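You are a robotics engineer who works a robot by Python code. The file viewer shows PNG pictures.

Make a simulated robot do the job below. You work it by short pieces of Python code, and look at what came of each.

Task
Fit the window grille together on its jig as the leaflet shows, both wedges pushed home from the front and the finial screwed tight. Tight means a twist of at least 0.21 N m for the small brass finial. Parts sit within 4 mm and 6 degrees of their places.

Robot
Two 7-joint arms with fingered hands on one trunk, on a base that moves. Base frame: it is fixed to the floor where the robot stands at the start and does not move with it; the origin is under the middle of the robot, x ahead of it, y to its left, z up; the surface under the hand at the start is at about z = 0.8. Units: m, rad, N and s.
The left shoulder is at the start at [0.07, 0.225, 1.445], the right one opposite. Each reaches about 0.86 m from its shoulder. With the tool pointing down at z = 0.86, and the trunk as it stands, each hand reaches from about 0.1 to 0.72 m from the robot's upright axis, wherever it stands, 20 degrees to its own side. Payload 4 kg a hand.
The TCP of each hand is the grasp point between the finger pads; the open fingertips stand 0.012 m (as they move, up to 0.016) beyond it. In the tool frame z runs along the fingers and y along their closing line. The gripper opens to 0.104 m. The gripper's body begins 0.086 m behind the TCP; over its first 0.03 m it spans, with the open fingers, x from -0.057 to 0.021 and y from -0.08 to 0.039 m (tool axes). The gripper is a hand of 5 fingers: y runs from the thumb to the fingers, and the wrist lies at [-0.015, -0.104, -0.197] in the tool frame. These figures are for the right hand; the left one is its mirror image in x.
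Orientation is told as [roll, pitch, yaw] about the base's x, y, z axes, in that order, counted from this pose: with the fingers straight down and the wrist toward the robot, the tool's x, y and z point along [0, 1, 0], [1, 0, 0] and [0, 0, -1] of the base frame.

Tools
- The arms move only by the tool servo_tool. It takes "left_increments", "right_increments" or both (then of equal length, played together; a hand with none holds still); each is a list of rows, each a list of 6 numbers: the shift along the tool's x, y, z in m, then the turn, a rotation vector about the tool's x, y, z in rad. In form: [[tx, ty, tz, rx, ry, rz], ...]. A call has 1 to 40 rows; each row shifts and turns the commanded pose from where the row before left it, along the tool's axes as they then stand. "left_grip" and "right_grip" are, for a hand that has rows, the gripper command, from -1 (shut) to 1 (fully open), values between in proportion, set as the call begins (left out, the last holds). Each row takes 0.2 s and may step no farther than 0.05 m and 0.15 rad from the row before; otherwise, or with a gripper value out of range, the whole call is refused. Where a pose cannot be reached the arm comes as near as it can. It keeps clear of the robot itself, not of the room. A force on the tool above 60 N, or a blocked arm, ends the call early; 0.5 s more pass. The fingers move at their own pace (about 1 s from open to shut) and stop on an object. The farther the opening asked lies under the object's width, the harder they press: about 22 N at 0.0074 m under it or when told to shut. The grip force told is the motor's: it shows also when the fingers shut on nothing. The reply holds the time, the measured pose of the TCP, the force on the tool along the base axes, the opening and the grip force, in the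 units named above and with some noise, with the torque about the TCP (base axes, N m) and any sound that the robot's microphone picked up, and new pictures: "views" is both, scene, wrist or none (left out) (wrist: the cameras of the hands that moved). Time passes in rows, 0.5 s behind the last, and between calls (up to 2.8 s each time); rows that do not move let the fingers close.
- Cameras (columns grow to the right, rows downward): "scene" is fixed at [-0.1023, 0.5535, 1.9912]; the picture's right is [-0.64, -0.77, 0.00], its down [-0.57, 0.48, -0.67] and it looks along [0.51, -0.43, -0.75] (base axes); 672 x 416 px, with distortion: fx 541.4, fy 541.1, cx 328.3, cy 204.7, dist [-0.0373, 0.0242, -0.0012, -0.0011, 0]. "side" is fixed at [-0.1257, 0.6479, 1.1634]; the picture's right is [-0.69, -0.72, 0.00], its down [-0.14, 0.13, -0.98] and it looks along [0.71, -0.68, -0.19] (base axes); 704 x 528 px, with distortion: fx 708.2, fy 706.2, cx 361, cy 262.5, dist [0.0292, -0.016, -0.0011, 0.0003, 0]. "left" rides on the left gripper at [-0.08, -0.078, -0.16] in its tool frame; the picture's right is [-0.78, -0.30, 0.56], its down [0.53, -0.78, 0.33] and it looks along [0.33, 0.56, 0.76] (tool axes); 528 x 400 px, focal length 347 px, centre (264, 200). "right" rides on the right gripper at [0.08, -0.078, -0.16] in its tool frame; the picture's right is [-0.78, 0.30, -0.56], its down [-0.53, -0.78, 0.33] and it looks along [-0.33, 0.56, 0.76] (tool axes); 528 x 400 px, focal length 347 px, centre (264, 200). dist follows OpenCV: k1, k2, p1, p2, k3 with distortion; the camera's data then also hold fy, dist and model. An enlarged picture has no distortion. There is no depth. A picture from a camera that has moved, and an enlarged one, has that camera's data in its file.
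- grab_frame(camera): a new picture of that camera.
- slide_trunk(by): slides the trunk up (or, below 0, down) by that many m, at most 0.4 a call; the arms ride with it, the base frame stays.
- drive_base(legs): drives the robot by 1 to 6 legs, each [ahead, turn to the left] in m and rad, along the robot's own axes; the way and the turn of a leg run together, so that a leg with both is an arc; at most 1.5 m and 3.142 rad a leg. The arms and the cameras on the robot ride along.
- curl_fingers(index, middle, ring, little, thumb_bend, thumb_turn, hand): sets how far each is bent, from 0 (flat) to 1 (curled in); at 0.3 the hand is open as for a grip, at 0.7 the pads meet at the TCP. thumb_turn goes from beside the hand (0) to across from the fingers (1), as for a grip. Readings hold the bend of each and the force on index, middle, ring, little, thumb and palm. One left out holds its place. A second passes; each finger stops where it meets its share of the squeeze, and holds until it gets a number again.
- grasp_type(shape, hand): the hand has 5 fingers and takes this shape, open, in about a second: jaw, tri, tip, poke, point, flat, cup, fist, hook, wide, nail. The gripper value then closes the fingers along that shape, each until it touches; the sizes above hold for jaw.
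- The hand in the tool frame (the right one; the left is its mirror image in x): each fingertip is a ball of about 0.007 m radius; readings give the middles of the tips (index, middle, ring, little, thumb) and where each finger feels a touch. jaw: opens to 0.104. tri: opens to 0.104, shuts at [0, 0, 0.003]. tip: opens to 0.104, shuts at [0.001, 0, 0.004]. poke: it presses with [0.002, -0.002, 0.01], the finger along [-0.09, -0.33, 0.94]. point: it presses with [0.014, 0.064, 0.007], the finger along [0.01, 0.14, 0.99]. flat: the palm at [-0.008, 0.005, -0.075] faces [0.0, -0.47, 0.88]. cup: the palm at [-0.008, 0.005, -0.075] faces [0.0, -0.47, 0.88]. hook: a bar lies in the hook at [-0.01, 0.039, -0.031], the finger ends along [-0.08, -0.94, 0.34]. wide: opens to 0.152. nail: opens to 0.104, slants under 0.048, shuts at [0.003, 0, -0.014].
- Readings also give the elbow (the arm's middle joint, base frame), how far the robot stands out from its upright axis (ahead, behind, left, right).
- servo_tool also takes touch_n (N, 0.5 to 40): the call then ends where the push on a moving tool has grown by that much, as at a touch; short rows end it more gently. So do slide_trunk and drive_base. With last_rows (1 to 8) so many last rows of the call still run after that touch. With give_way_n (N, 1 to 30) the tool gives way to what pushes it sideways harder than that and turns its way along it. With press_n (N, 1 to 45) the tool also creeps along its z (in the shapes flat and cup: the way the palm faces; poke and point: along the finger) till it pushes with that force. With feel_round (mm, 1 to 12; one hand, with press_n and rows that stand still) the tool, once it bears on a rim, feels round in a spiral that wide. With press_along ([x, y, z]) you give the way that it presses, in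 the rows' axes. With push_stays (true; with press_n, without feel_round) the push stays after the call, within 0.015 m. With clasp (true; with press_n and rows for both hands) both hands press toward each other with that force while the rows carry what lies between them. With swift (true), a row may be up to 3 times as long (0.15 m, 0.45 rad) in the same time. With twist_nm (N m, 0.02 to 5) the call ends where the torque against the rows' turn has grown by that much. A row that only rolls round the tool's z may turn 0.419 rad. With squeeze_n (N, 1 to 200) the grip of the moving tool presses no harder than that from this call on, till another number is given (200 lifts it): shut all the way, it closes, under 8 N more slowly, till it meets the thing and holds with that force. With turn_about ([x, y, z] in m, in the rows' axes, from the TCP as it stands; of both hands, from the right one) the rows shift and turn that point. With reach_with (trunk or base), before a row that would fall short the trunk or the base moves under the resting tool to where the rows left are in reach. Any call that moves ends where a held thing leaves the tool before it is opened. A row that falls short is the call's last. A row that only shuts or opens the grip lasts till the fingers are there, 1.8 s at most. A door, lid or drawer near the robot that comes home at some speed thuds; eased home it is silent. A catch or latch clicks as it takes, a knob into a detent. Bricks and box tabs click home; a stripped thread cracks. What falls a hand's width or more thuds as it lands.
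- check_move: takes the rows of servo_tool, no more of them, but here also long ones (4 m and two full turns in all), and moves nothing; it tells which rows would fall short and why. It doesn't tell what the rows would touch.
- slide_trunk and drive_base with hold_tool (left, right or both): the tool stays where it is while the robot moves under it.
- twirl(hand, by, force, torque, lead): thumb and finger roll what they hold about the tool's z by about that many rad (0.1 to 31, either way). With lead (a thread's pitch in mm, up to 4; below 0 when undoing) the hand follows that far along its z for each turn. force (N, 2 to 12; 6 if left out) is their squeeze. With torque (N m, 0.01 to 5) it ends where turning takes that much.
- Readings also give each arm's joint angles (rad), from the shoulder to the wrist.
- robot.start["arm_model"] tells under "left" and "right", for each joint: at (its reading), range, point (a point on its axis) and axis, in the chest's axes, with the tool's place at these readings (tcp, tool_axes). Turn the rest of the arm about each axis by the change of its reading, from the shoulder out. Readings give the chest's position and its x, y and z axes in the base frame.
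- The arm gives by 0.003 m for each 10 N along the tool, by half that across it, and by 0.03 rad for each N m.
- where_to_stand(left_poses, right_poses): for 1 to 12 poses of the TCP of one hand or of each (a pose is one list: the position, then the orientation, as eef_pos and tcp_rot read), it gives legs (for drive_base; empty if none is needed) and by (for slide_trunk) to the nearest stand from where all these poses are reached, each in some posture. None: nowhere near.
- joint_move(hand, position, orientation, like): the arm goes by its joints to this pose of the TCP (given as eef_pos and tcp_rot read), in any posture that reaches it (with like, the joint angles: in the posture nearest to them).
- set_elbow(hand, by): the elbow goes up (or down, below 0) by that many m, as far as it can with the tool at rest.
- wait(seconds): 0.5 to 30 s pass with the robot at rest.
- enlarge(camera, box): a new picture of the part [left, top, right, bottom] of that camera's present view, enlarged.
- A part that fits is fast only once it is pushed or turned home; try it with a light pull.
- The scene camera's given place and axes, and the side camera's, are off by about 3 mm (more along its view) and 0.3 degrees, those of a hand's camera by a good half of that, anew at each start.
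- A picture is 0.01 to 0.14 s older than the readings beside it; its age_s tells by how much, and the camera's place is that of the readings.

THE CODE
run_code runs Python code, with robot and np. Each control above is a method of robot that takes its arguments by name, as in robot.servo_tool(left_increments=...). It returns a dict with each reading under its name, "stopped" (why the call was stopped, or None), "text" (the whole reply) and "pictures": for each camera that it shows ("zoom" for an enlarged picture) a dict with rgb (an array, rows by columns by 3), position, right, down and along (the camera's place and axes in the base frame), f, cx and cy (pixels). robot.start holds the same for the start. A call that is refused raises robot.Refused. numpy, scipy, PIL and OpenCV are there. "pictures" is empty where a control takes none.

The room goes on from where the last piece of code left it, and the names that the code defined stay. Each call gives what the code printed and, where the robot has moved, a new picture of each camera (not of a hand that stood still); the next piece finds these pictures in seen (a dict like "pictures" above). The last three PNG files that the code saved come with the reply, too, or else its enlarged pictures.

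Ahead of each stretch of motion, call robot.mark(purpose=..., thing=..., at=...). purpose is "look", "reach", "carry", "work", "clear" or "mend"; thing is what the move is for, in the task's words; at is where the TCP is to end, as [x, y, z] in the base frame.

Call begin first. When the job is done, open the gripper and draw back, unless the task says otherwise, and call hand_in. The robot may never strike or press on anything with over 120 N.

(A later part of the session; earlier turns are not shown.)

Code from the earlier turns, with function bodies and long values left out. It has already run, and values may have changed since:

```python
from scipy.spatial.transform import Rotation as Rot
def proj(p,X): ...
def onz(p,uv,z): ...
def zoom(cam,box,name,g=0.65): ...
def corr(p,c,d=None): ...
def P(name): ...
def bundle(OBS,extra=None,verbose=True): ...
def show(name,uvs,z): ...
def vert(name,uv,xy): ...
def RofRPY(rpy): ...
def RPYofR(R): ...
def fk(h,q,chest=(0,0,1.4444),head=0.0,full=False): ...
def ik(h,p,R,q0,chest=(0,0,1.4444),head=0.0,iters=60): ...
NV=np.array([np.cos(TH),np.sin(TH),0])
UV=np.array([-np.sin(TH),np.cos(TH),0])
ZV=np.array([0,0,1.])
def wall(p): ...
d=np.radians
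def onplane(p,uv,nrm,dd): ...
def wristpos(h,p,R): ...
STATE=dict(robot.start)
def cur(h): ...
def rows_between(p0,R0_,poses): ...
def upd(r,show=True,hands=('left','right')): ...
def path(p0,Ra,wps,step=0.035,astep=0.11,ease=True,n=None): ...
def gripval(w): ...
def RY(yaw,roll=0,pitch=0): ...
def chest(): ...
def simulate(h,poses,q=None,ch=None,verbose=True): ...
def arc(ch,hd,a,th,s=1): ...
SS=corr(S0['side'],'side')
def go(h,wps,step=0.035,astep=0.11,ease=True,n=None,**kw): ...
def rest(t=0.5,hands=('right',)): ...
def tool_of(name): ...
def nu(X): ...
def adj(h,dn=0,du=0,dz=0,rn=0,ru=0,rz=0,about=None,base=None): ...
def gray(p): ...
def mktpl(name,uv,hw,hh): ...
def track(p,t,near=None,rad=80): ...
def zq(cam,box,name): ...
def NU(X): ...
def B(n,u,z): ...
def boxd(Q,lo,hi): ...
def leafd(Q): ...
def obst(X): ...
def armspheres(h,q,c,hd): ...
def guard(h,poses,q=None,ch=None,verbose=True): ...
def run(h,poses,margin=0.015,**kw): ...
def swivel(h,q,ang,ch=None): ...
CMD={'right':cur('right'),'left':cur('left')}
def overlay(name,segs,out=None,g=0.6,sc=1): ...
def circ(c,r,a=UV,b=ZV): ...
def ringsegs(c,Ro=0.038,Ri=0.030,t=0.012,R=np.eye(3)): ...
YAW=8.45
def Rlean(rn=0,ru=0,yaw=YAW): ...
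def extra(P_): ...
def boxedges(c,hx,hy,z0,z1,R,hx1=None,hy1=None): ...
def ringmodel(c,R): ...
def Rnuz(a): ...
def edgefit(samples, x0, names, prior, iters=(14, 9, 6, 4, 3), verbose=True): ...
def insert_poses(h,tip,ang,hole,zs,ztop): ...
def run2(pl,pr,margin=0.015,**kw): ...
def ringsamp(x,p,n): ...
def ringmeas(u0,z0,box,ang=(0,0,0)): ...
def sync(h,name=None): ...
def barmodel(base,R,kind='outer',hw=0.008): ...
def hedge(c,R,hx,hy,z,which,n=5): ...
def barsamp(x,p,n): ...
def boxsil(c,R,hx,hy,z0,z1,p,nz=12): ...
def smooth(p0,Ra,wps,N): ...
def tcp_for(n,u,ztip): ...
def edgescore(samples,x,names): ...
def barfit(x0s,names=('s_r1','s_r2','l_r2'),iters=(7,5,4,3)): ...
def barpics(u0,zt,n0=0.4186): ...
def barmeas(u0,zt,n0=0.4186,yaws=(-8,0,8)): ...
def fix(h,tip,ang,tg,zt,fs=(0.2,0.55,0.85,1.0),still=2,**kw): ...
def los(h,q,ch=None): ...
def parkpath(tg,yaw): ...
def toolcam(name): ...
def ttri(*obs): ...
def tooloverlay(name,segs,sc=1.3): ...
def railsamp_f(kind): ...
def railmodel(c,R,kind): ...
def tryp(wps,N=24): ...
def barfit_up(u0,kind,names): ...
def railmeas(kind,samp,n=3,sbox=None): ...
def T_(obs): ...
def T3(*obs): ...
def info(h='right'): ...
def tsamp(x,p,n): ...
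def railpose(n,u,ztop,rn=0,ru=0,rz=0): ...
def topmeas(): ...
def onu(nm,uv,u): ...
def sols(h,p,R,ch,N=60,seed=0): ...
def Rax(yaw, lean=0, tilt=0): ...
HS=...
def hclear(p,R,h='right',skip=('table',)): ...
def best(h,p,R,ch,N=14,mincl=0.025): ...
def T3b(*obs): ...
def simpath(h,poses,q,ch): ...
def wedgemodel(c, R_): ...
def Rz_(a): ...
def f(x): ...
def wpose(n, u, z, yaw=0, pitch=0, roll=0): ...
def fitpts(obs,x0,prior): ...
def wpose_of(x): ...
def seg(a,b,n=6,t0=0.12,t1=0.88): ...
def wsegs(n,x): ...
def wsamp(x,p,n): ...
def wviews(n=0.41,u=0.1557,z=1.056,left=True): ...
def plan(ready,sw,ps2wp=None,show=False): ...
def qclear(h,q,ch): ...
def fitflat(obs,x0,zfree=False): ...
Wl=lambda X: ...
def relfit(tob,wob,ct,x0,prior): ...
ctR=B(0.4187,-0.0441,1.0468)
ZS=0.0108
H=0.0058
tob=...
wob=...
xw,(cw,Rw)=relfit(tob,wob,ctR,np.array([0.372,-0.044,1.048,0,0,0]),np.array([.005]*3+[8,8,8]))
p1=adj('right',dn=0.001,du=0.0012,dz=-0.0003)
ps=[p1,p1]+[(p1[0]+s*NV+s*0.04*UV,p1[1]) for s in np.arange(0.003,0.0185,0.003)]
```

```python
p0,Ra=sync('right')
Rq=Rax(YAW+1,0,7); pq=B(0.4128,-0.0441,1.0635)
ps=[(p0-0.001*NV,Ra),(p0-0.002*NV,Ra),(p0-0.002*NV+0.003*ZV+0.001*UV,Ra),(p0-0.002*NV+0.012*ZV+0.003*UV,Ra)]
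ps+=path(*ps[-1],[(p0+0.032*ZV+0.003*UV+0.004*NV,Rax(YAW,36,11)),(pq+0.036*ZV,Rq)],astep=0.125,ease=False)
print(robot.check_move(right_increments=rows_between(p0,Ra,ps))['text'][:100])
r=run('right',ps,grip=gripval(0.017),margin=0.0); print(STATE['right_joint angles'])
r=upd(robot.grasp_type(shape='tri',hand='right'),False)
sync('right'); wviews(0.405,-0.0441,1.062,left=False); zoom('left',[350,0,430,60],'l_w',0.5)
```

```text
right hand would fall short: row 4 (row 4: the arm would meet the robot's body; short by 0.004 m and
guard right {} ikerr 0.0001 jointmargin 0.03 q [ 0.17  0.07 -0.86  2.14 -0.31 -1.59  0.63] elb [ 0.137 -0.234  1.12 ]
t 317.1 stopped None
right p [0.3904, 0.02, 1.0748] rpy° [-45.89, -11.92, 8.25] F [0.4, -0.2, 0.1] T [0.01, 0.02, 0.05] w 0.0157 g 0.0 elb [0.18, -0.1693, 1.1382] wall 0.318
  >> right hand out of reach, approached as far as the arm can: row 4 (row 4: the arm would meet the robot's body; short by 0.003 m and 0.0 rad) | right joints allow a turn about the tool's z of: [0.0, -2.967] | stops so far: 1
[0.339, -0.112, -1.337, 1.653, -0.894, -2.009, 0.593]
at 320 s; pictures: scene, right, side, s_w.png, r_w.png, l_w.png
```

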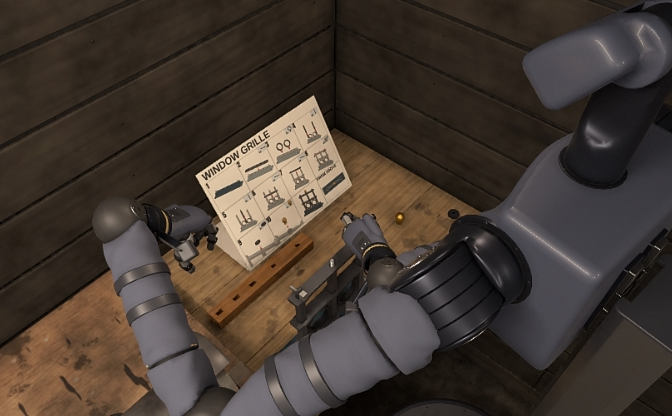

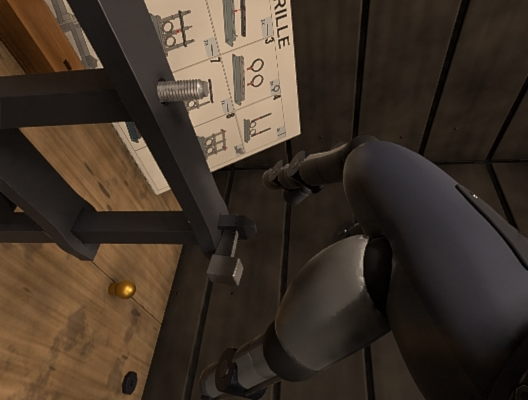

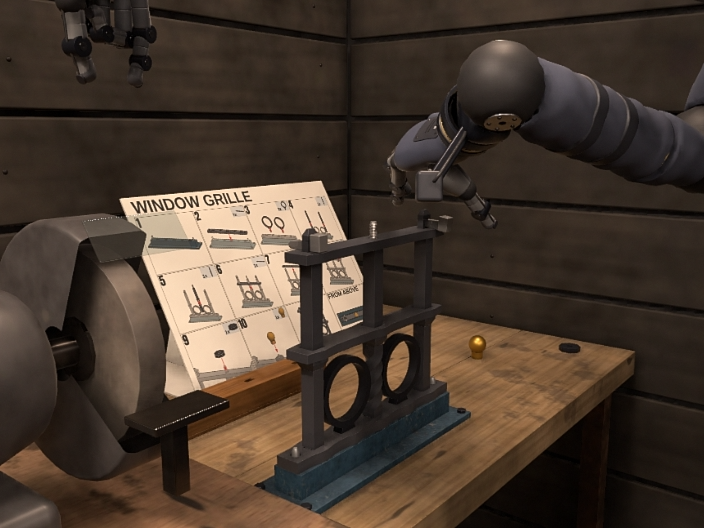

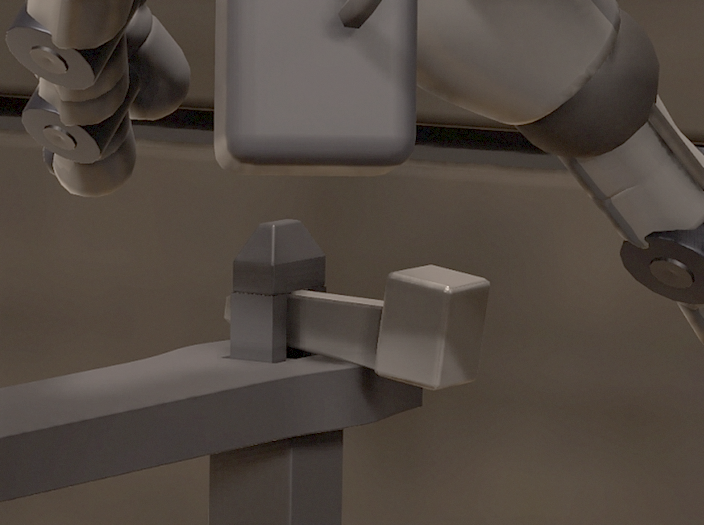

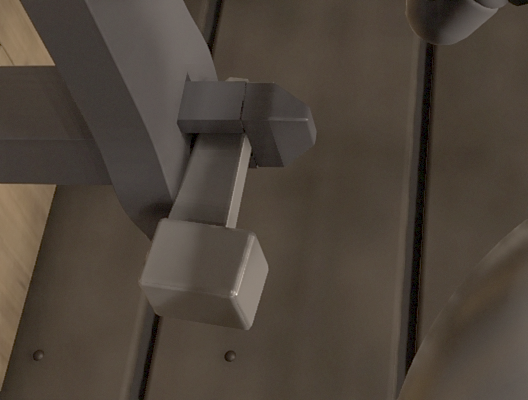

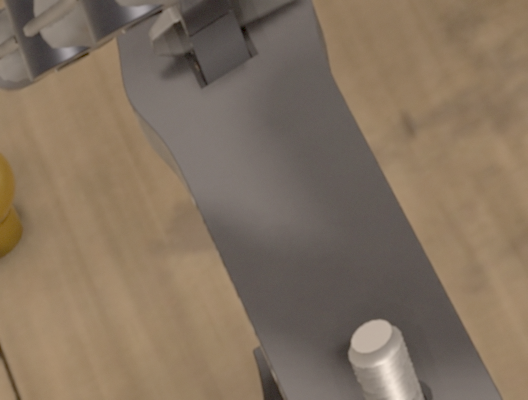

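```python
p0,Ra=sync('right')
Rq=Rax(YAW+1,0,6); pq=B(0.4128,-0.0441,1.0640)
ps=path(p0,Ra,[(p0+0.004*ZV-0.002*UV+0.004*NV,Rax(YAW,36,11)),(pq+0.018*ZV-0.003*NV,Rax(YAW+1,14,8)),(pq+0.014*ZV,Rq),(pq,Rq)],astep=0.12)
t_=robot.check_move(right_increments=rows_between(p0,Ra,ps))['text']; print(t_[:200])
if 'would fall short' not in t_:
    r=run('right',ps,grip=gripval(0.069),margin=0.0,still=1); print(STATE['right_joint angles']); info()
    wviews(0.41,-0.0441,1.062,left=False); zoom('left',[340,0,440,75],'l_w',0.5)
    pt,Rt=tool_of('r_w'); print([NU(pt+Rt@np.array(STATE['right_fingertips'][i])) for i in(0,1,4)])
```

```text
every row is in reach
right fingertips at the last pose, as now bent (base frame): [[0.471, 0.035, 1.067], [0.474, 0.018, 1.066], [0.406, -0.011, 1.117], [0.406, -0.022, 1.124], [0.357, 0.007, 1.056]]
guard right {} ikerr 0.0001 jointmargin 0.03 q [ 0.16  0.13 -0.9   2.07 -0.29 -1.51  0.71] elb [ 0.135 -0.252  1.12 ]
t 324.2 stopped None
right p [0.4137, 0.0154, 1.0629] rpy° [-0.29, -5.84, 9.57] F [-0.4, -0.4, 0.3] T [0.01, 0.01, -0.02] w 0.0694 g 0.1 elb [0.1585, -0.2692, 1.1279] wall 0.222
  >> right joints allow a turn about the tool's z of: [0.698, -4.538] | stops so far: 1
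[0.243, 0.194, -0.972, 2.073, -0.236, -1.536, 0.806]
F [0.0, 0.0, 0.1, 0.1, 0.0, 0.1] tips [0.008, 0.0413, 0.0048] [0.0, -0.0423, 0.0034] touch [[0.0008, 0.0068, 0.005], None, None, None, [0.0012, -0.0051, 0.0046]]
[array([ 0.4529, -0.0372,  1.0604]), array([ 0.4535, -0.0538,  1.0611]), array([ 0.3698, -0.047 ,  1.0534])]
at 324 s; pictures: scene, right, side, s_w.png, r_w.png, l_w.png
```

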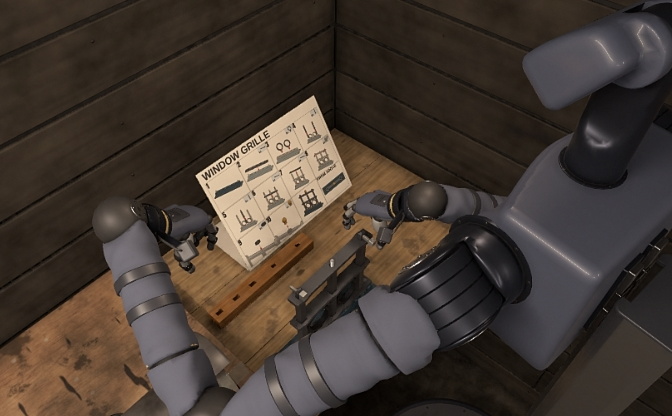

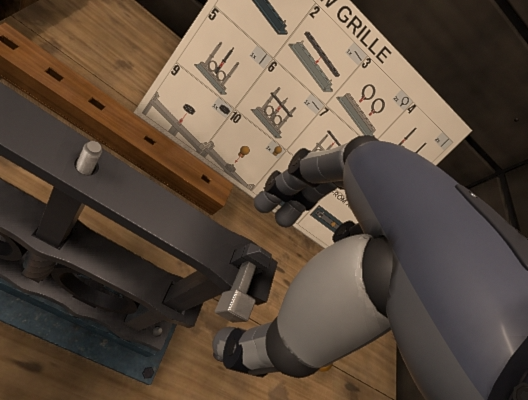

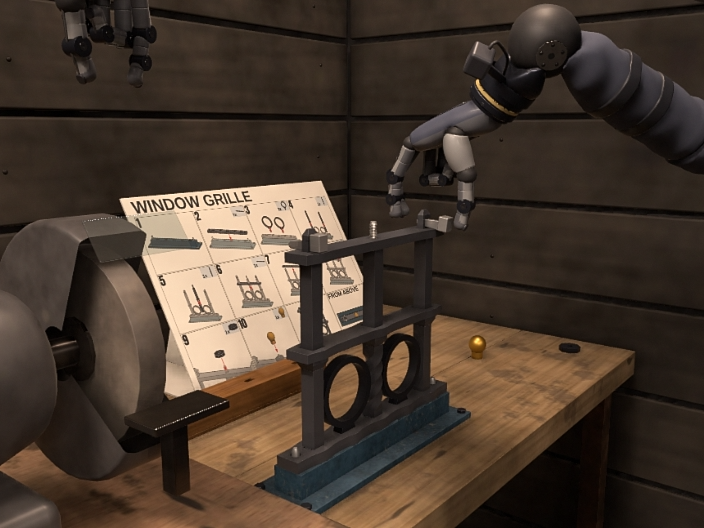

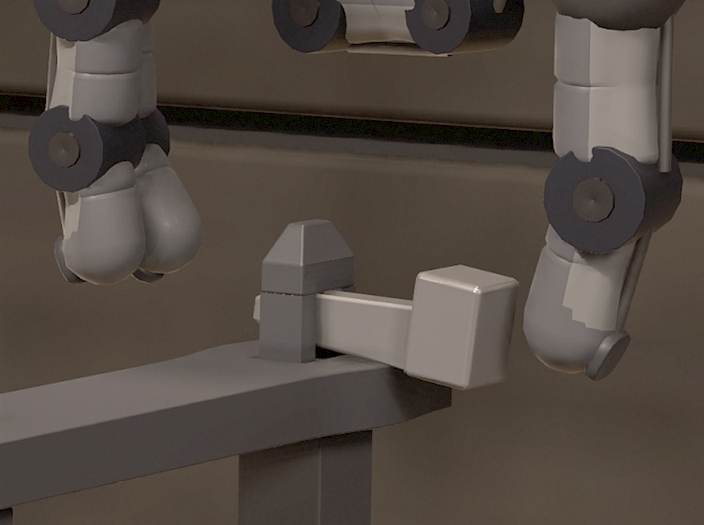

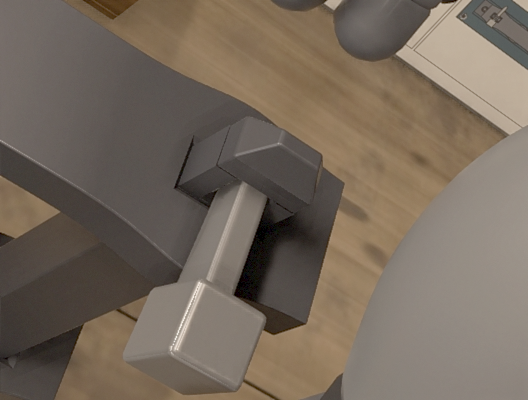

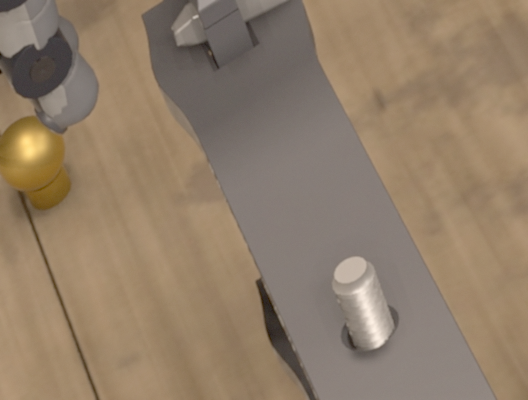

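```python
tp=np.array(STATE['right_fingertips']); X=pt+tp[[0,1,4]]@Rt.T
off=np.array([302,362])-proj(P('s_w'),ctR+Rz_(YAW)@np.array([-.004,.008,0]))[0]; print(off,proj(P('s_w'),X)+off)
e=proj(P('r_w'),ctR+Rz_(YAW)@np.array([-.004,.008,0]))[0]; print('right: tenon corner predicted',e)
print(proj(P('s_w'),X[0]+np.array([[0,0,0],[0,0,0.001],0.001*NV,0.001*UV])))
for nm,obs in dict(idx=[('s_w',104,247),('l_w',66,92)],).items(): print(T3(*obs))
```

```text
[3.6934 0.7953] [[110.2463 259.6976]
 [164.4558 245.7188]
 [582.8282 336.7645]]
right: tenon corner predicted [183.9367 178.208 ]
[[106.5529 258.9022]
 [106.6005 252.8445]
 [101.5539 258.4637]
 [103.0708 259.4869]]
(array([ 0.4541, -0.0391,  1.0627]), [0.8, 0.8])
at 324 s; pictures: none, as the robot has not moved
```

```python
r=run('right',[adj('right',dz=0.0028,du=0.002)],still=1,margin=0.0,show=False)
r=run('right',[],still=7,grip=-1,squeeze_n=6); info()
wviews(0.41,-0.0441,1.062,left=False); zoom('left',[350,0,430,60],'l_w',0.5)
```

```text
guard right {} ikerr 0.0000 jointmargin 0.44 q [ 0.25  0.18 -0.98  2.07 -0.24 -1.54  0.81] elb [ 0.161 -0.268  1.128]
t 331.1 stopped None
right p [0.4143, 0.0168, 1.0668] rpy° [-0.23, -5.9, 9.74] F [0.1, -0.6, 0.2] T [0.01, -0.06, 0.06] w 0.0136 g 5.6 elb [0.1604, -0.2712, 1.1284] wall 0.220
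  >> right joints allow a turn about the tool's z of: [0.698, -4.538] | stops so far: 1
F [2.7, 4.0, 0.0, 0.0, 6.2, 0.1] tips [0.0089, 0.0118, 0.0041] [0.0011, -0.0189, 0.0027] touch [[0.0067, 0.0079, 0.0049], [-0.0096, 0.0059, 0.0049], None, None, [0.0, -0.0129, 0.0041]]
at 332 s; pictures: scene, right, side, s_w.png, r_w.png, l_w.png
```

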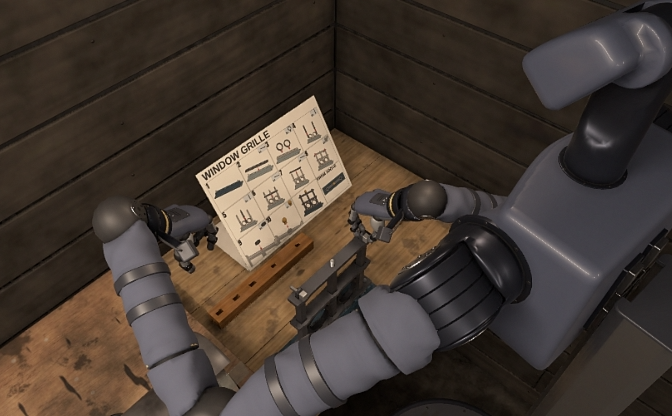

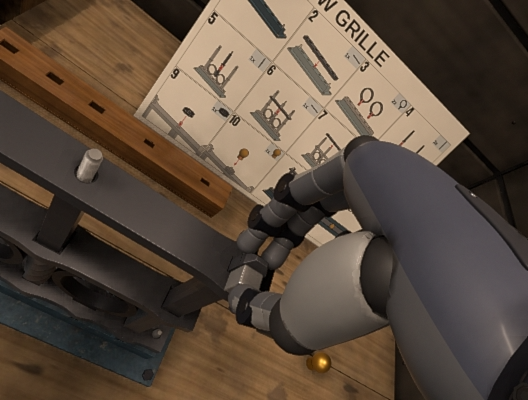

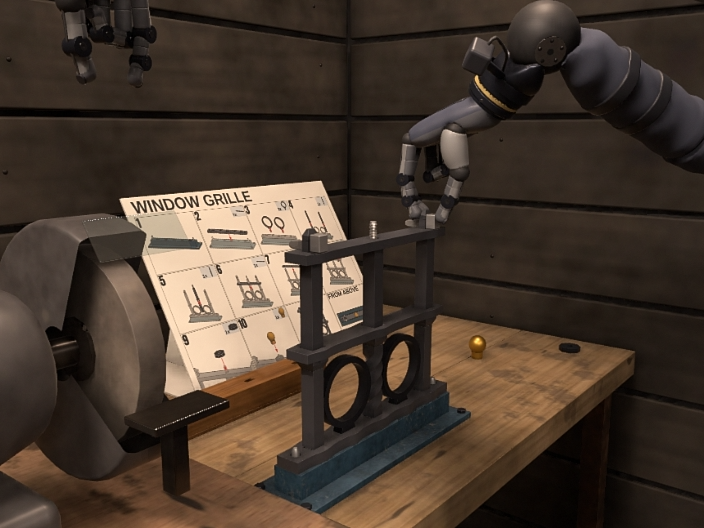

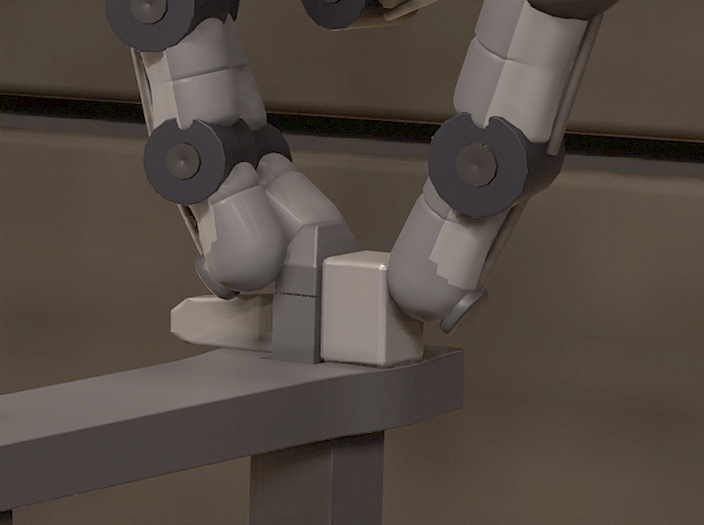

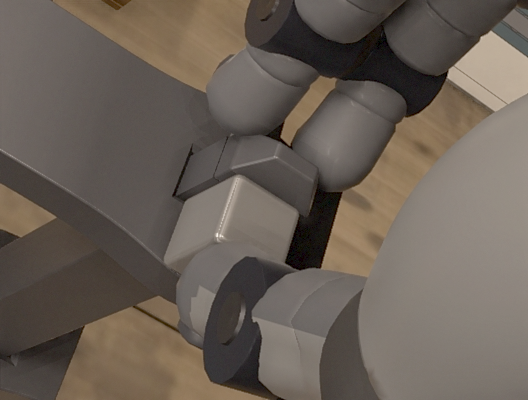

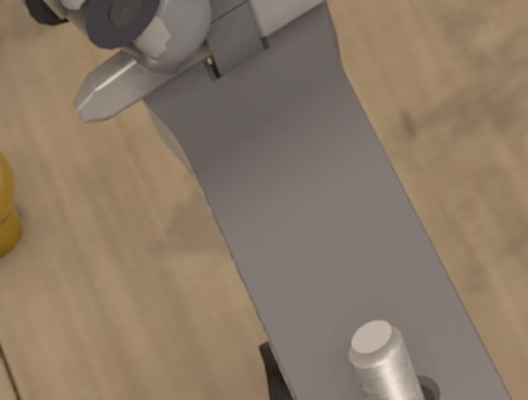

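```python
r=run('right',[adj('right',dz=-0.0012,dn=0.0012)],still=3,grip=-1,squeeze_n=18,margin=0.0); info()
wviews(0.41,-0.0441,1.062,left=False)
zoom('side',[545,330,593,366],'s_wash',0.5)
```

```text
guard right {} ikerr 0.0000 jointmargin 0.45 q [ 0.25  0.18 -0.98  2.07 -0.24 -1.54  0.81] elb [ 0.161 -0.268  1.129]
t 335.2 stopped None
right p [0.4147, 0.0189, 1.0656] rpy° [0.11, -6.19, 9.63] F [0.7, -0.3, 3.6] T [0.0, -0.02, 0.11] w 0.0118 g 17.9 elb [0.1581, -0.2703, 1.1289] wall 0.221
  >> right joints allow a turn about the tool's z of: [0.698, -4.538] | stops so far: 1
F [8.9, 10.2, 0.0, 0.0, 17.8, 0.0] tips [0.0078, 0.0113, 0.0036] [-0.0005, -0.0173, 0.003] touch [[0.0062, 0.0068, 0.0046], [-0.009, 0.0073, 0.0047], None, None, [-0.0005, -0.013, 0.0027]]
at 336 s; pictures: scene, side, s_w.png, r_w.png, s_wash.png
```

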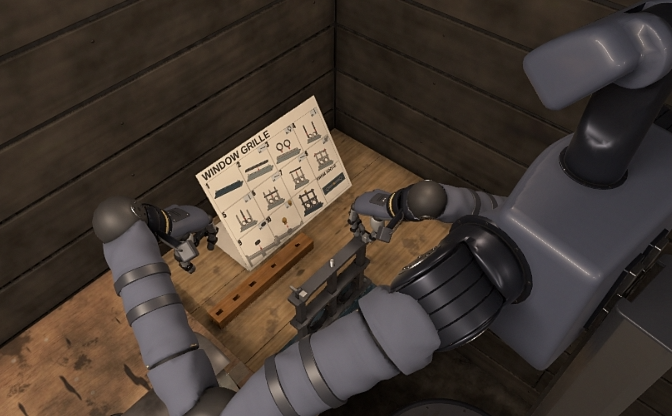

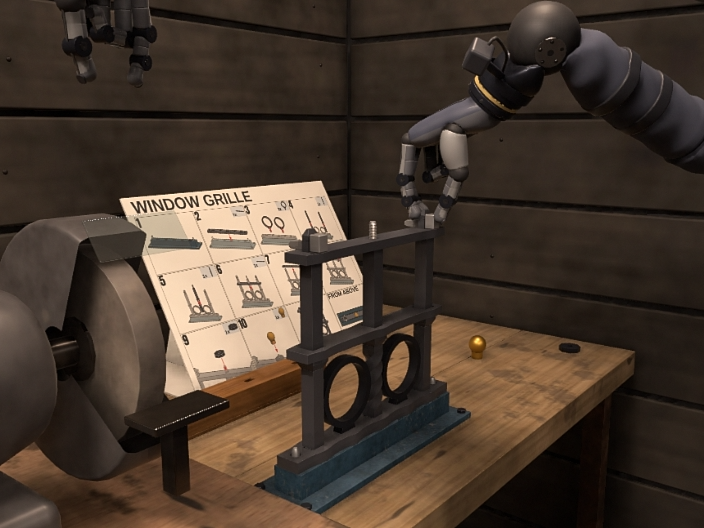

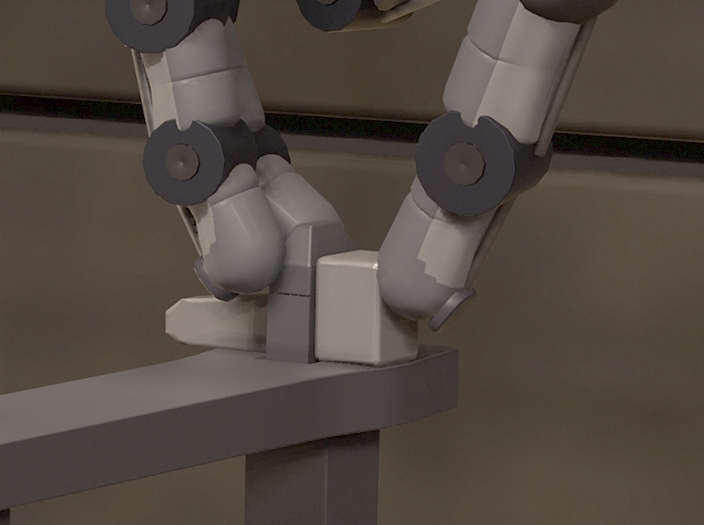

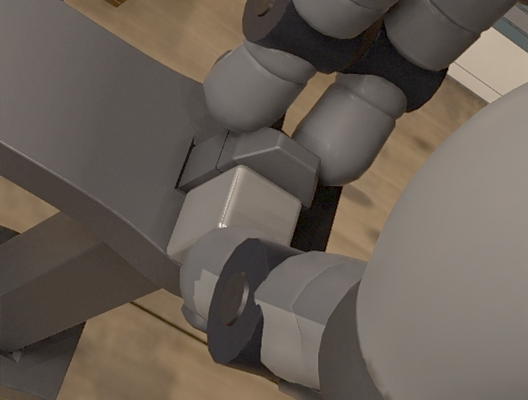

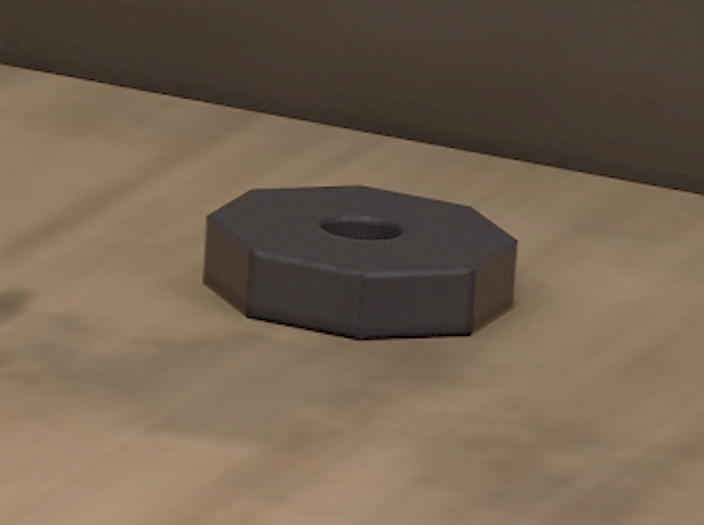

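```python
V=np.array([onz(P('s_wash'),uv,0.8082) for uv in [(207,216),(251,190),(358,185),(470,207),(517,240),(474,270),(361,273),(252,251)]])
cw_=V.mean(0); print(cw_,NU(cw_),np.linalg.norm(V-cw_,axis=1).round(4),np.degrees(np.arctan2(*(V-cw_)[:,1::-1].T)).round(1))
print('thick',onplane(P('s_wash'),(361,337),NV,NV@V[6]))
zoom('right',[135,80,275,190],'r_l1',0.7)
zoom('side',[328,280,368,330],'s_l2',0.7)
zoom('left',[235,95,305,165],'l_l3',0.7)
```

```text
[ 0.4469 -0.3818  0.8082] [ 0.386  -0.4433  0.8082] [0.0168 0.0169 0.0172 0.0169 0.0169 0.0174 0.017  0.0168] [  29.3  -14.3  -59.  -105.2 -148.7  164.3  120.    75.5]
thick [ 0.4386 -0.3681  0.8005]
at 340 s; pictures: r_l1.png, s_l2.png, l_l3.png
```

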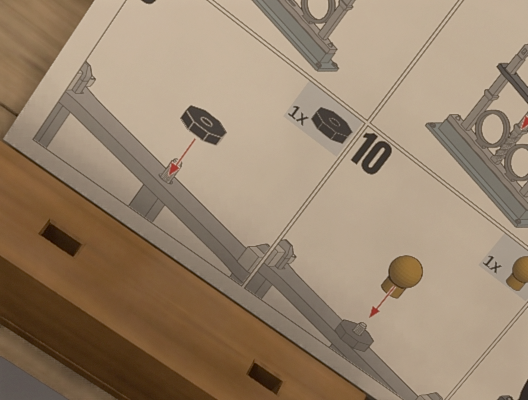

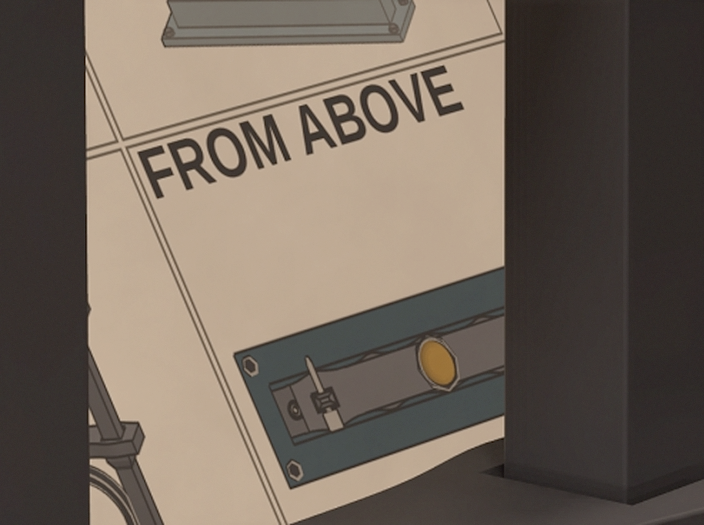

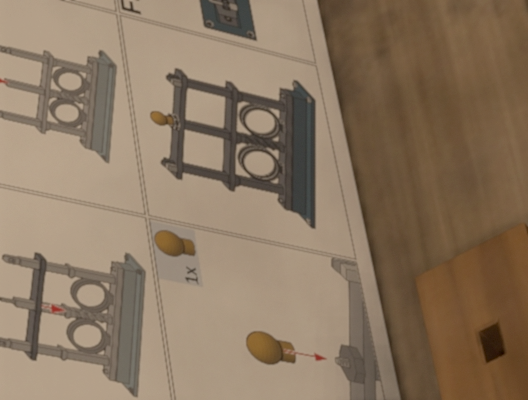

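```python
zoom('left',[245,72,285,102],'l_l3',0.7)
zoom('side',[346,308,360,322],'s_l2',0.7)
zoom('scene',[322,172,346,194],'c_l2',0.7)
```

```text
at 343 s; pictures: l_l3.png, s_l2.png, c_l2.png
```

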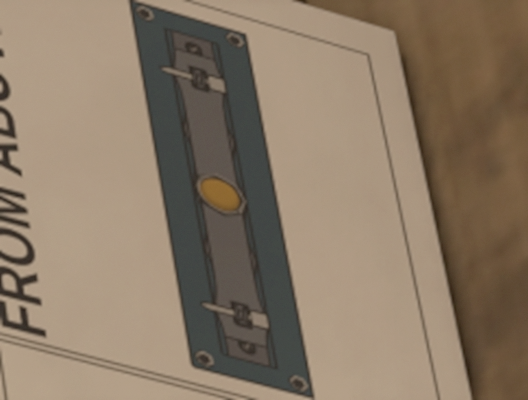

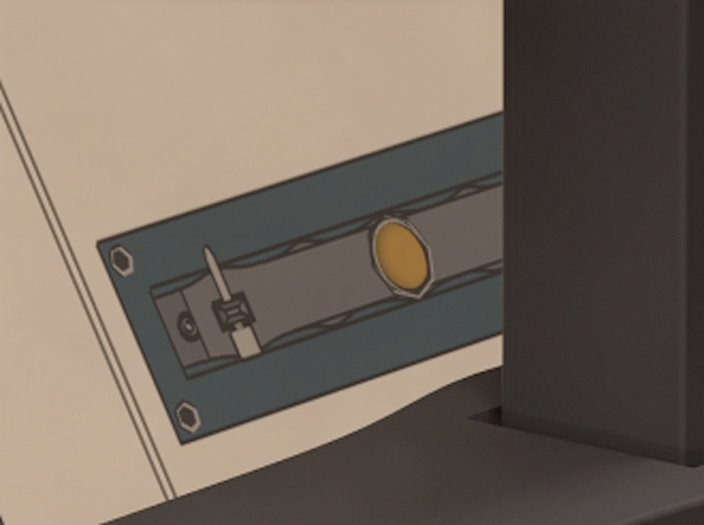

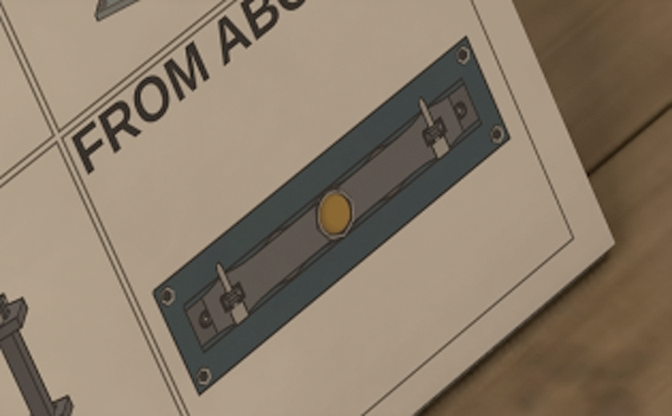

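```python
WA=np.array([0.4469,-0.3818,0.8007]); YA=-37.4
NAILC=np.array([0.0015,-0.0010,-0.0143])
Rp=Rax(YA,10,0); pp=WA+[0,0,0.0095]-Rp@NAILC
HS_tip=HS.copy(); HS_n=HS.copy(); HS_n[1]=[0.008,0.060,-0.042,0.010]; HS_n[2]=[0.004,0.044,-0.021,0.009]; HS_n[12]=[0.004,-0.048,-0.055,0.013]; HS_n[13]=[0.002,-0.052,-0.021,0.009]
HS[:]=HS_n
print(hclear(pp,Rp))
p0,Ra=cur('right'); q0=np.array(STATE['right_joint angles'])
for mid in ([(B(0.42,-0.17,1.085),Rax(-5,8,2)),(B(0.40,-0.34,0.96),Rax(-28,14,0))],[(B(0.42,-0.19,1.06),Rax(-15,12,2)),(B(0.40,-0.31,0.92),Rax(-33,16,0))]):
    ps=path(p0+0.035*ZV,Ra,mid+[(pp+0.03*ZV,Rp),(pp,Rp)]); print(simpath('right',ps,q0,chest())); print([min([v[0] for v in hclear(*w).values()]+[0.05]) for w in ps])
```

```text
{'wallR': (0.016, 5)}
(0.042, 'wallR', 0.23, 0.0, array([ 0.0815,  0.4621, -0.4814,  1.2059, -0.2573, -0.9454,  1.2513]), [0.156, 0.145, 0.132, 0.119, 0.107, 0.094, 0.082, 0.073, 0.066, 0.062, 0.06, 0.053, 0.046, 0.042, 0.044, 0.051, 0.061, 0.067])
[0.05, 0.05, 0.05, 0.05, 0.05, 0.05, 0.05, 0.05, 0.05, 0.05, 0.05, 0.05, 0.05, 0.048, 0.028, 0.017, 0.016, 0.016]
(0.046, 'wallR', 0.18, 0.0, array([ 0.0927,  0.4804, -0.5182,  1.2059, -0.2419, -0.9508,  1.2777]), [0.158, 0.15, 0.141, 0.133, 0.126, 0.119, 0.11, 0.103, 0.1, 0.097, 0.095, 0.084, 0.068, 0.054, 0.046, 0.047, 0.055, 0.062])
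[0.05, 0.05, 0.05, 0.05, 0.05, 0.05, 0.05, 0.05, 0.05, 0.05, 0.05, 0.05, 0.05, 0.05, 0.034, 0.017, 0.016, 0.016]
at 343 s; pictures: none, as the robot has not moved
```

```python
robot.mark(purpose='clear',thing='second wedge',at=[float(v) for v in B(0.415,-0.044,1.10)])
p0,Ra=sync('right')
r=run('right',[(p0,Ra),(p0+0.001*ZV,Ra),(p0+0.008*ZV,Ra),(p0+0.024*ZV,Ra),(p0+0.036*ZV-0.015*UV,Ra)],grip=gripval(0.034),margin=-0.02,show=False)
r=upd(robot.grasp_type(shape='nail',hand='right'),False)
Rp=Rax(YA,13,0); pp=WA+[0,0,0.0095]-Rp@NAILC
robot.mark(purpose='reach',thing='washer',at=[float(v) for v in pp])
r=go('right',[(B(0.42,-0.19,1.065),Rax(-12,12,2)),(B(0.40,-0.33,0.93),Rax(-32,15,0)),(pp+0.028*ZV+0.004*UV,Rp)],grip=gripval(0.042),still=1)
zq('right',[0,0,528,400],'r_f'); uv=proj(P('r_f'),WA+[0,0,0.005])[0]; zoom('right',[uv[0]-70,uv[1]-65,uv[0]+90,uv[1]+55],'r_w',0.5)
uv=proj(SS,WA+[0,0,0.018])[0]; zoom('side',[uv[0]-36,uv[1]-30,uv[0]+36,uv[1]+24],'s_w',0.5)
zoom('side',[285,200,455,275],'s_h',0.55); print(STATE['right_fingertips'])
```

```text
guard right {} ikerr 0.0000 jointmargin 0.35 q [ 0.29  0.19 -0.93  2.16 -0.18 -1.63  0.75] elb [ 0.172 -0.272  1.133]
guard right {'wallR': (0.056, 'upper', 16)} ikerr 0.0000 jointmargin 0.20 q [ 0.08  0.5  -0.51  1.33 -0.23 -1.09  1.22] elb [ 0.109 -0.375  1.151]
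t 350.8 stopped None
right p [0.4387, -0.384, 0.824] rpy° [-13.01, 0.34, -37.53] F [0.1, 0.7, 0.0] T [-0.03, 0.01, -0.01] w 0.0426 g 0.1 elb [0.1058, -0.3789, 1.1531] wall 0.122
  >> right joints allow a turn about the tool's z of: [1.571, -1.222] | stops so far: 1
[[0.0009, 0.0283, -0.0145], [-0.0089, -0.0041, -0.0472], [-0.0255, -0.0074, -0.0551], [-0.0356, -0.0088, -0.0616], [0.0008, -0.0285, -0.0156]]
at 351 s; pictures: scene, right, side, r_w.png, s_w.png, s_h.png
```

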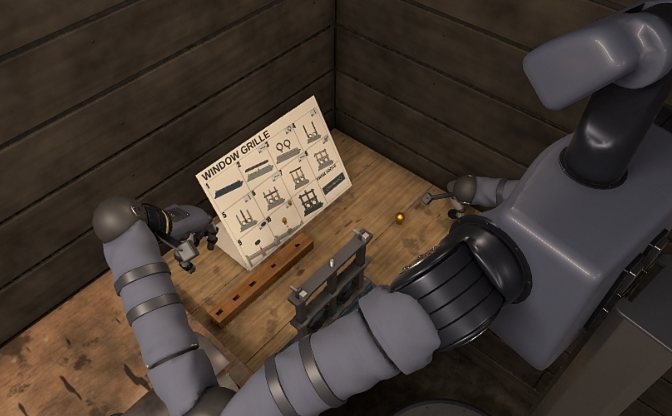

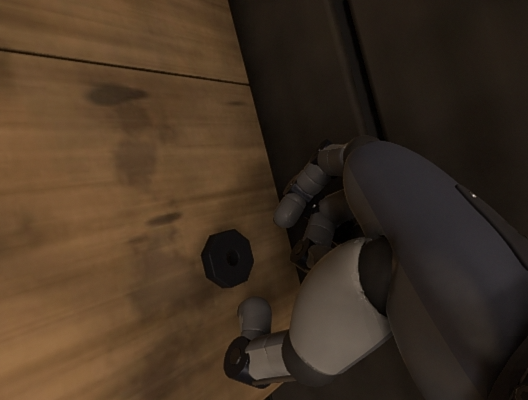

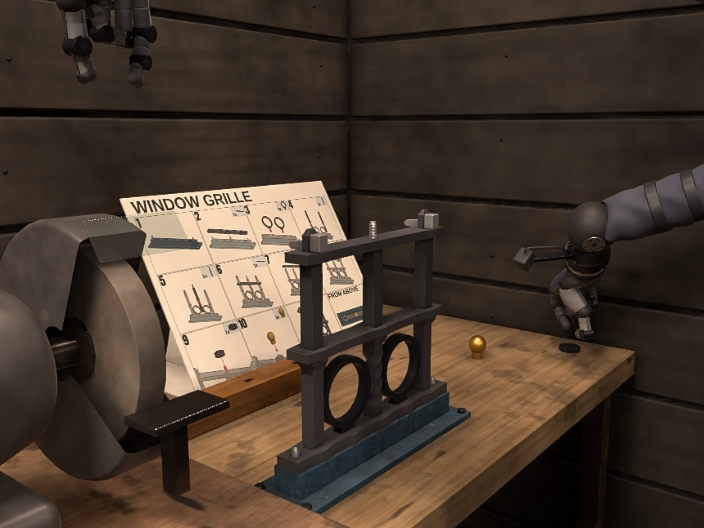

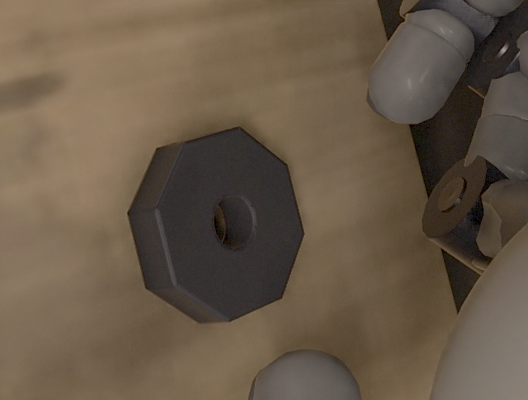

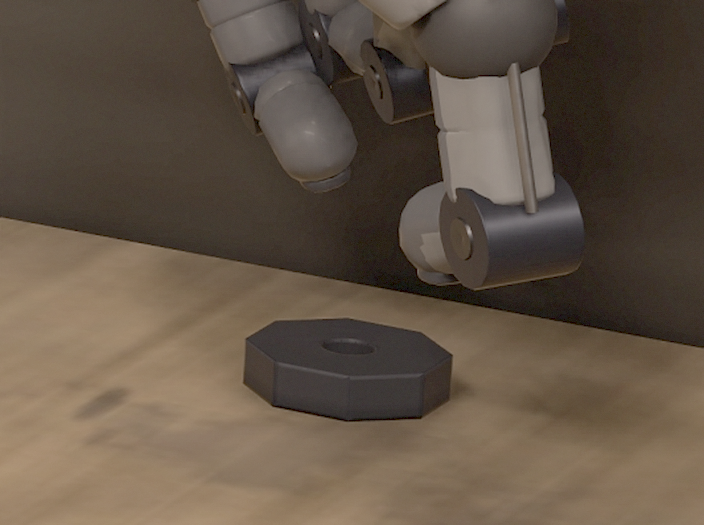

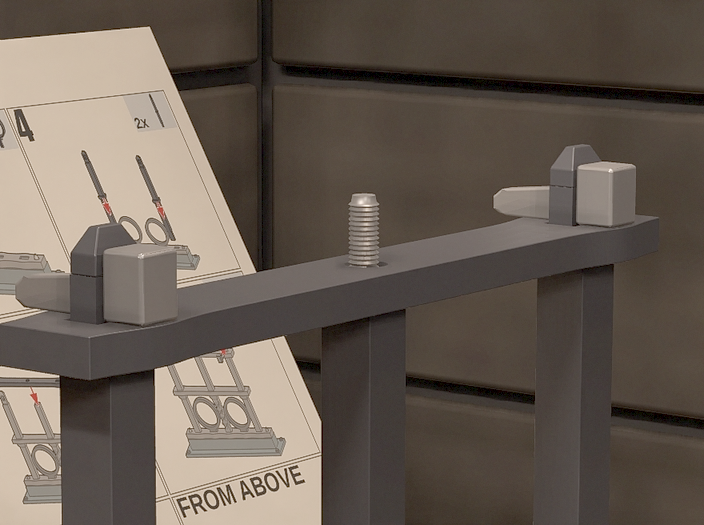

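```python
V=np.array([onz(P('r_w'),uv,0.8082) for uv in [(184,144),(240,127),(287,165),(304,234),(282,298),(228,321),(177,285),(158,209)]])
cw_=V.mean(0); ang=np.degrees(np.arctan2(*(V-cw_)[:,1::-1].T)); print(cw_,np.linalg.norm(V-cw_,axis=1).round(4),(ang%45).round(1))
pt,Rt=tool_of('r_w'); tp=np.array(STATE['right_fingertips']); X=pt+tp[[0,4]]@Rt.T; print(X,((X-cw_)@Rz_(YA)).round(4))
print('side pred',proj(P('s_w'),X),proj(P('s_w'),cw_))
print(T3b(('r_w',410,82),('s_w',318,150)),T3b(('r_w',236,222),('s_w',348,347)))
```

```text
[ 0.4461 -0.3795  0.8082] [0.0168 0.0169 0.0168 0.0167 0.0169 0.0167 0.0165 0.0165] [31.7 30.5 30.9 30.3 30.5 29.7 31.1 30.5]
[[ 0.464  -0.3978  0.8369]
 [ 0.4192 -0.363   0.8384]] [[ 0.0253 -0.0036  0.0287]
 [-0.0314 -0.0032  0.0302]]
side pred [[316.0447 145.5679]
 [450.5837 230.2914]] [[345.9812 349.9493]]
(array([ 0.4652, -0.4001,  0.8354]), [0.3, 0.3]) (array([ 0.4459, -0.3795,  0.8088]), [0.2, 0.2])
at 351 s; pictures: none, as the robot has not moved
```

```python
p0,Ra=sync('right'); sh=Rz_(YA)@np.array([0.0022,0.0038,0])
Rb=Rot.from_rotvec(d(-0.8)*(Rz_(YA)@np.array([0,1,0]))).as_matrix()@Ra
r=go('right',[(p0+sh-0.008*ZV,Rb),(p0+sh-0.0255*ZV,Rb)],n=5,margin=0.01)
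down=[float(v) for v in Rb.T@np.array([0,0,-1.])]
r=run('right',[],still=4,press_n=3,press_along=down); info()
zoom('right',[200,185,340,340],'r_w',0.5); zoom('side',[uv[0]-36,uv[1]-24,uv[0]+36,uv[1]+30],'s_w',0.5)
```

```text
guard right {'wallR': (0.057, 'upper', 0)} ikerr 0.0000 jointmargin 0.86 q [ 0.1   0.46 -0.53  1.2  -0.28 -1.01  1.27] elb [ 0.116 -0.362  1.146]
t 352.1 stopped None
right p [0.4434, -0.3822, 0.798] rpy° [-13.12, -0.52, -37.7] F [-0.8, -0.7, -0.1] T [-0.02, -0.02, 0.04] w 0.0426 g 0.0 elb [0.1158, -0.3643, 1.1431] wall 0.135
  >> right joints allow a turn about the tool's z of: [1.222, -1.047] | stops so far: 1
t 353.3 stopped None
right p [0.4442, -0.3807, 0.7946] rpy° [-13.06, -0.52, -37.64] F [0.6, -0.6, 3.3] T [-0.03, -0.07, 0.0] w 0.0429 g 0.1 elb [0.1172, -0.3589, 1.1442] wall 0.140
  >> right joints allow a turn about the tool's z of: [1.222, -1.047] | stops so far: 1
F [2.1, 0.0, 0.0, 0.0, 0.2, 0.0] tips [0.0009, 0.0291, -0.0142] [0.0008, -0.0285, -0.0156] touch [[0.0046, 0.025, -0.0064], None, None, None, None]
at 353 s; pictures: scene, right, side, r_w.png, s_w.png
```

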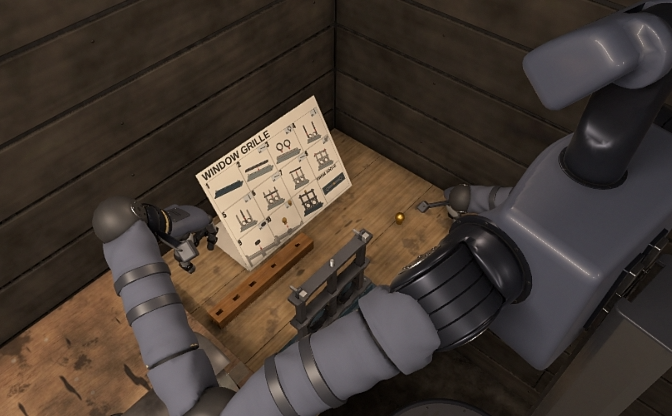

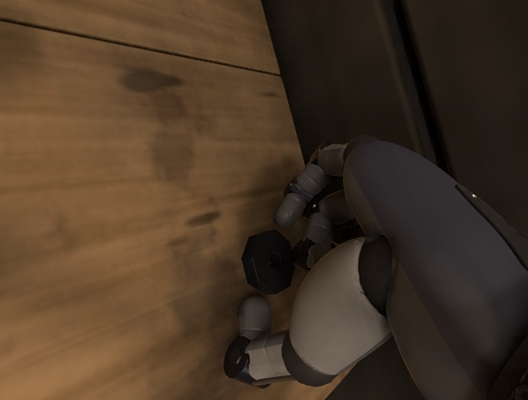

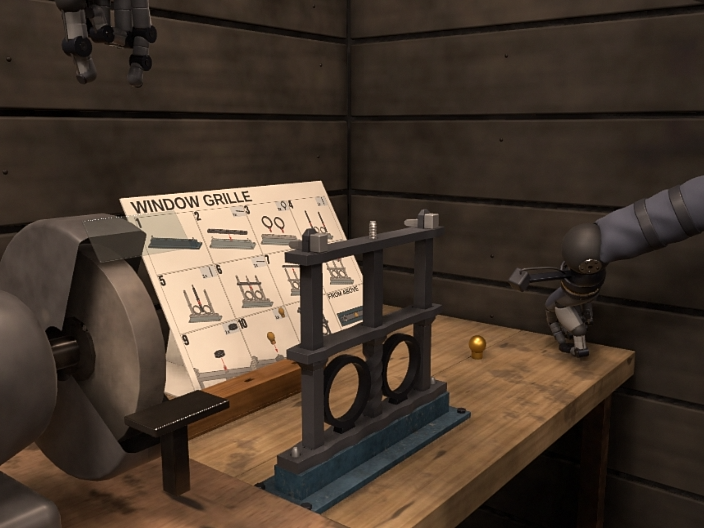

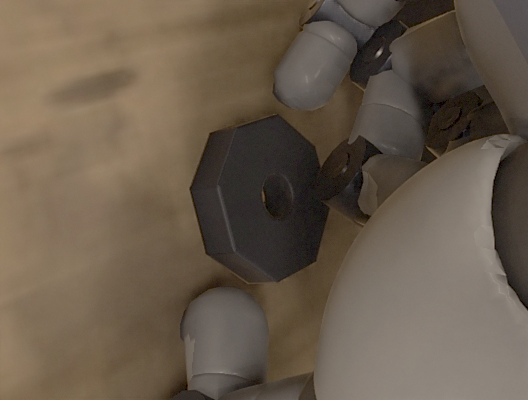

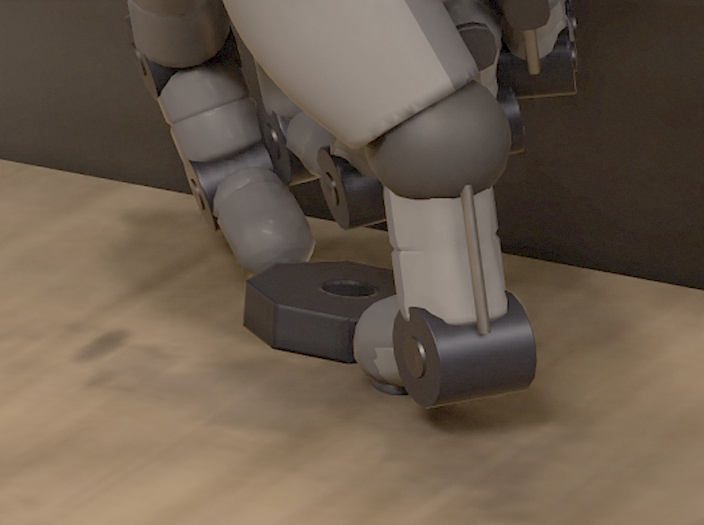

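```python
cw_=onz(P('r_w'),(279,196),0.8082); pt,Rt=tool_of('r_w'); tp=np.array(STATE['right_fingertips']); X=pt+tp[[0,4]]@Rt.T; rel=((X-cw_)@Rz_(YA)); print(rel.round(4))
m_=rel.mean(0); CMD['right']=cur('right'); p0,Ra=CMD['right']
r=run('right',[(p0+Rz_(YA)@np.array([0,float(np.clip(-m_[1]-0.001,-0.003,0.003)),0]),Ra)],still=5,press_n=3,press_along=down,grip=-1,squeeze_n=6,margin=0.01); info()
robot.mark(purpose='carry',thing='washer',at=[float(v) for v in B(0.418,0.056,1.043)])
p0,Ra=CMD['right']
r=run('right',[(p0+[0,0,z],Ra) for z in (0.004,0.012,0.02)],still=1,margin=0.01); info()
zoom('right',[200,185,340,340],'r_w',0.5); zoom('side',[uv[0]-36,uv[1]-30,uv[0]+36,uv[1]+24],'s_w',0.5)
```

```text
[[ 0.0272  0.0028  0.0006]
 [-0.0304  0.0033  0.0015]]
guard right {} ikerr 0.0000 jointmargin 0.85 q [ 0.1   0.45 -0.52  1.19 -0.29 -1.    1.27] elb [ 0.116 -0.36   1.145]
t 355.0 stopped None
right p [0.4418, -0.3833, 0.7937] rpy° [-13.06, -0.4, -37.64] F [-0.3, -1.1, 2.6] T [0.01, -0.01, -0.02] w 0.026 g 5.9 elb [0.1128, -0.361, 1.1437] wall 0.138
  >> right joints allow a turn about the tool's z of: [1.222, -1.047] | stops so far: 1
F [8.0, 0.0, 0.0, 0.0, 6.3, 0.1] tips [0.0029, 0.0199, -0.014] [0.0023, -0.0221, -0.0151] touch [[0.0025, 0.0151, -0.0112], None, None, None, [0.0026, -0.0158, -0.0128]]
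guard right {} ikerr 0.0000 jointmargin 0.86 q [ 0.08  0.48 -0.51  1.28 -0.26 -1.06  1.24] elb [ 0.109 -0.369  1.148]
t 356.3 stopped None
right p [0.4412, -0.3831, 0.8139] rpy° [-13.12, -0.46, -37.7] F [-0.7, 0.3, -0.4] T [0.05, 0.05, -0.01] w 0.0255 g 3.2 elb [0.1045, -0.3684, 1.1461] wall 0.132
  >> right joints allow a turn about the tool's z of: [1.396, -1.047] | stops so far: 1
F [3.9, 0.1, 0.1, 0.1, 3.9, 0.1] tips [0.0018, 0.02, -0.0133] [0.0023, -0.0221, -0.0151] touch [[0.0021, 0.0145, -0.0137], None, None, None, [0.0022, -0.0155, -0.013]]
at 356 s; pictures: scene, right, side, r_w.png, s_w.png
```

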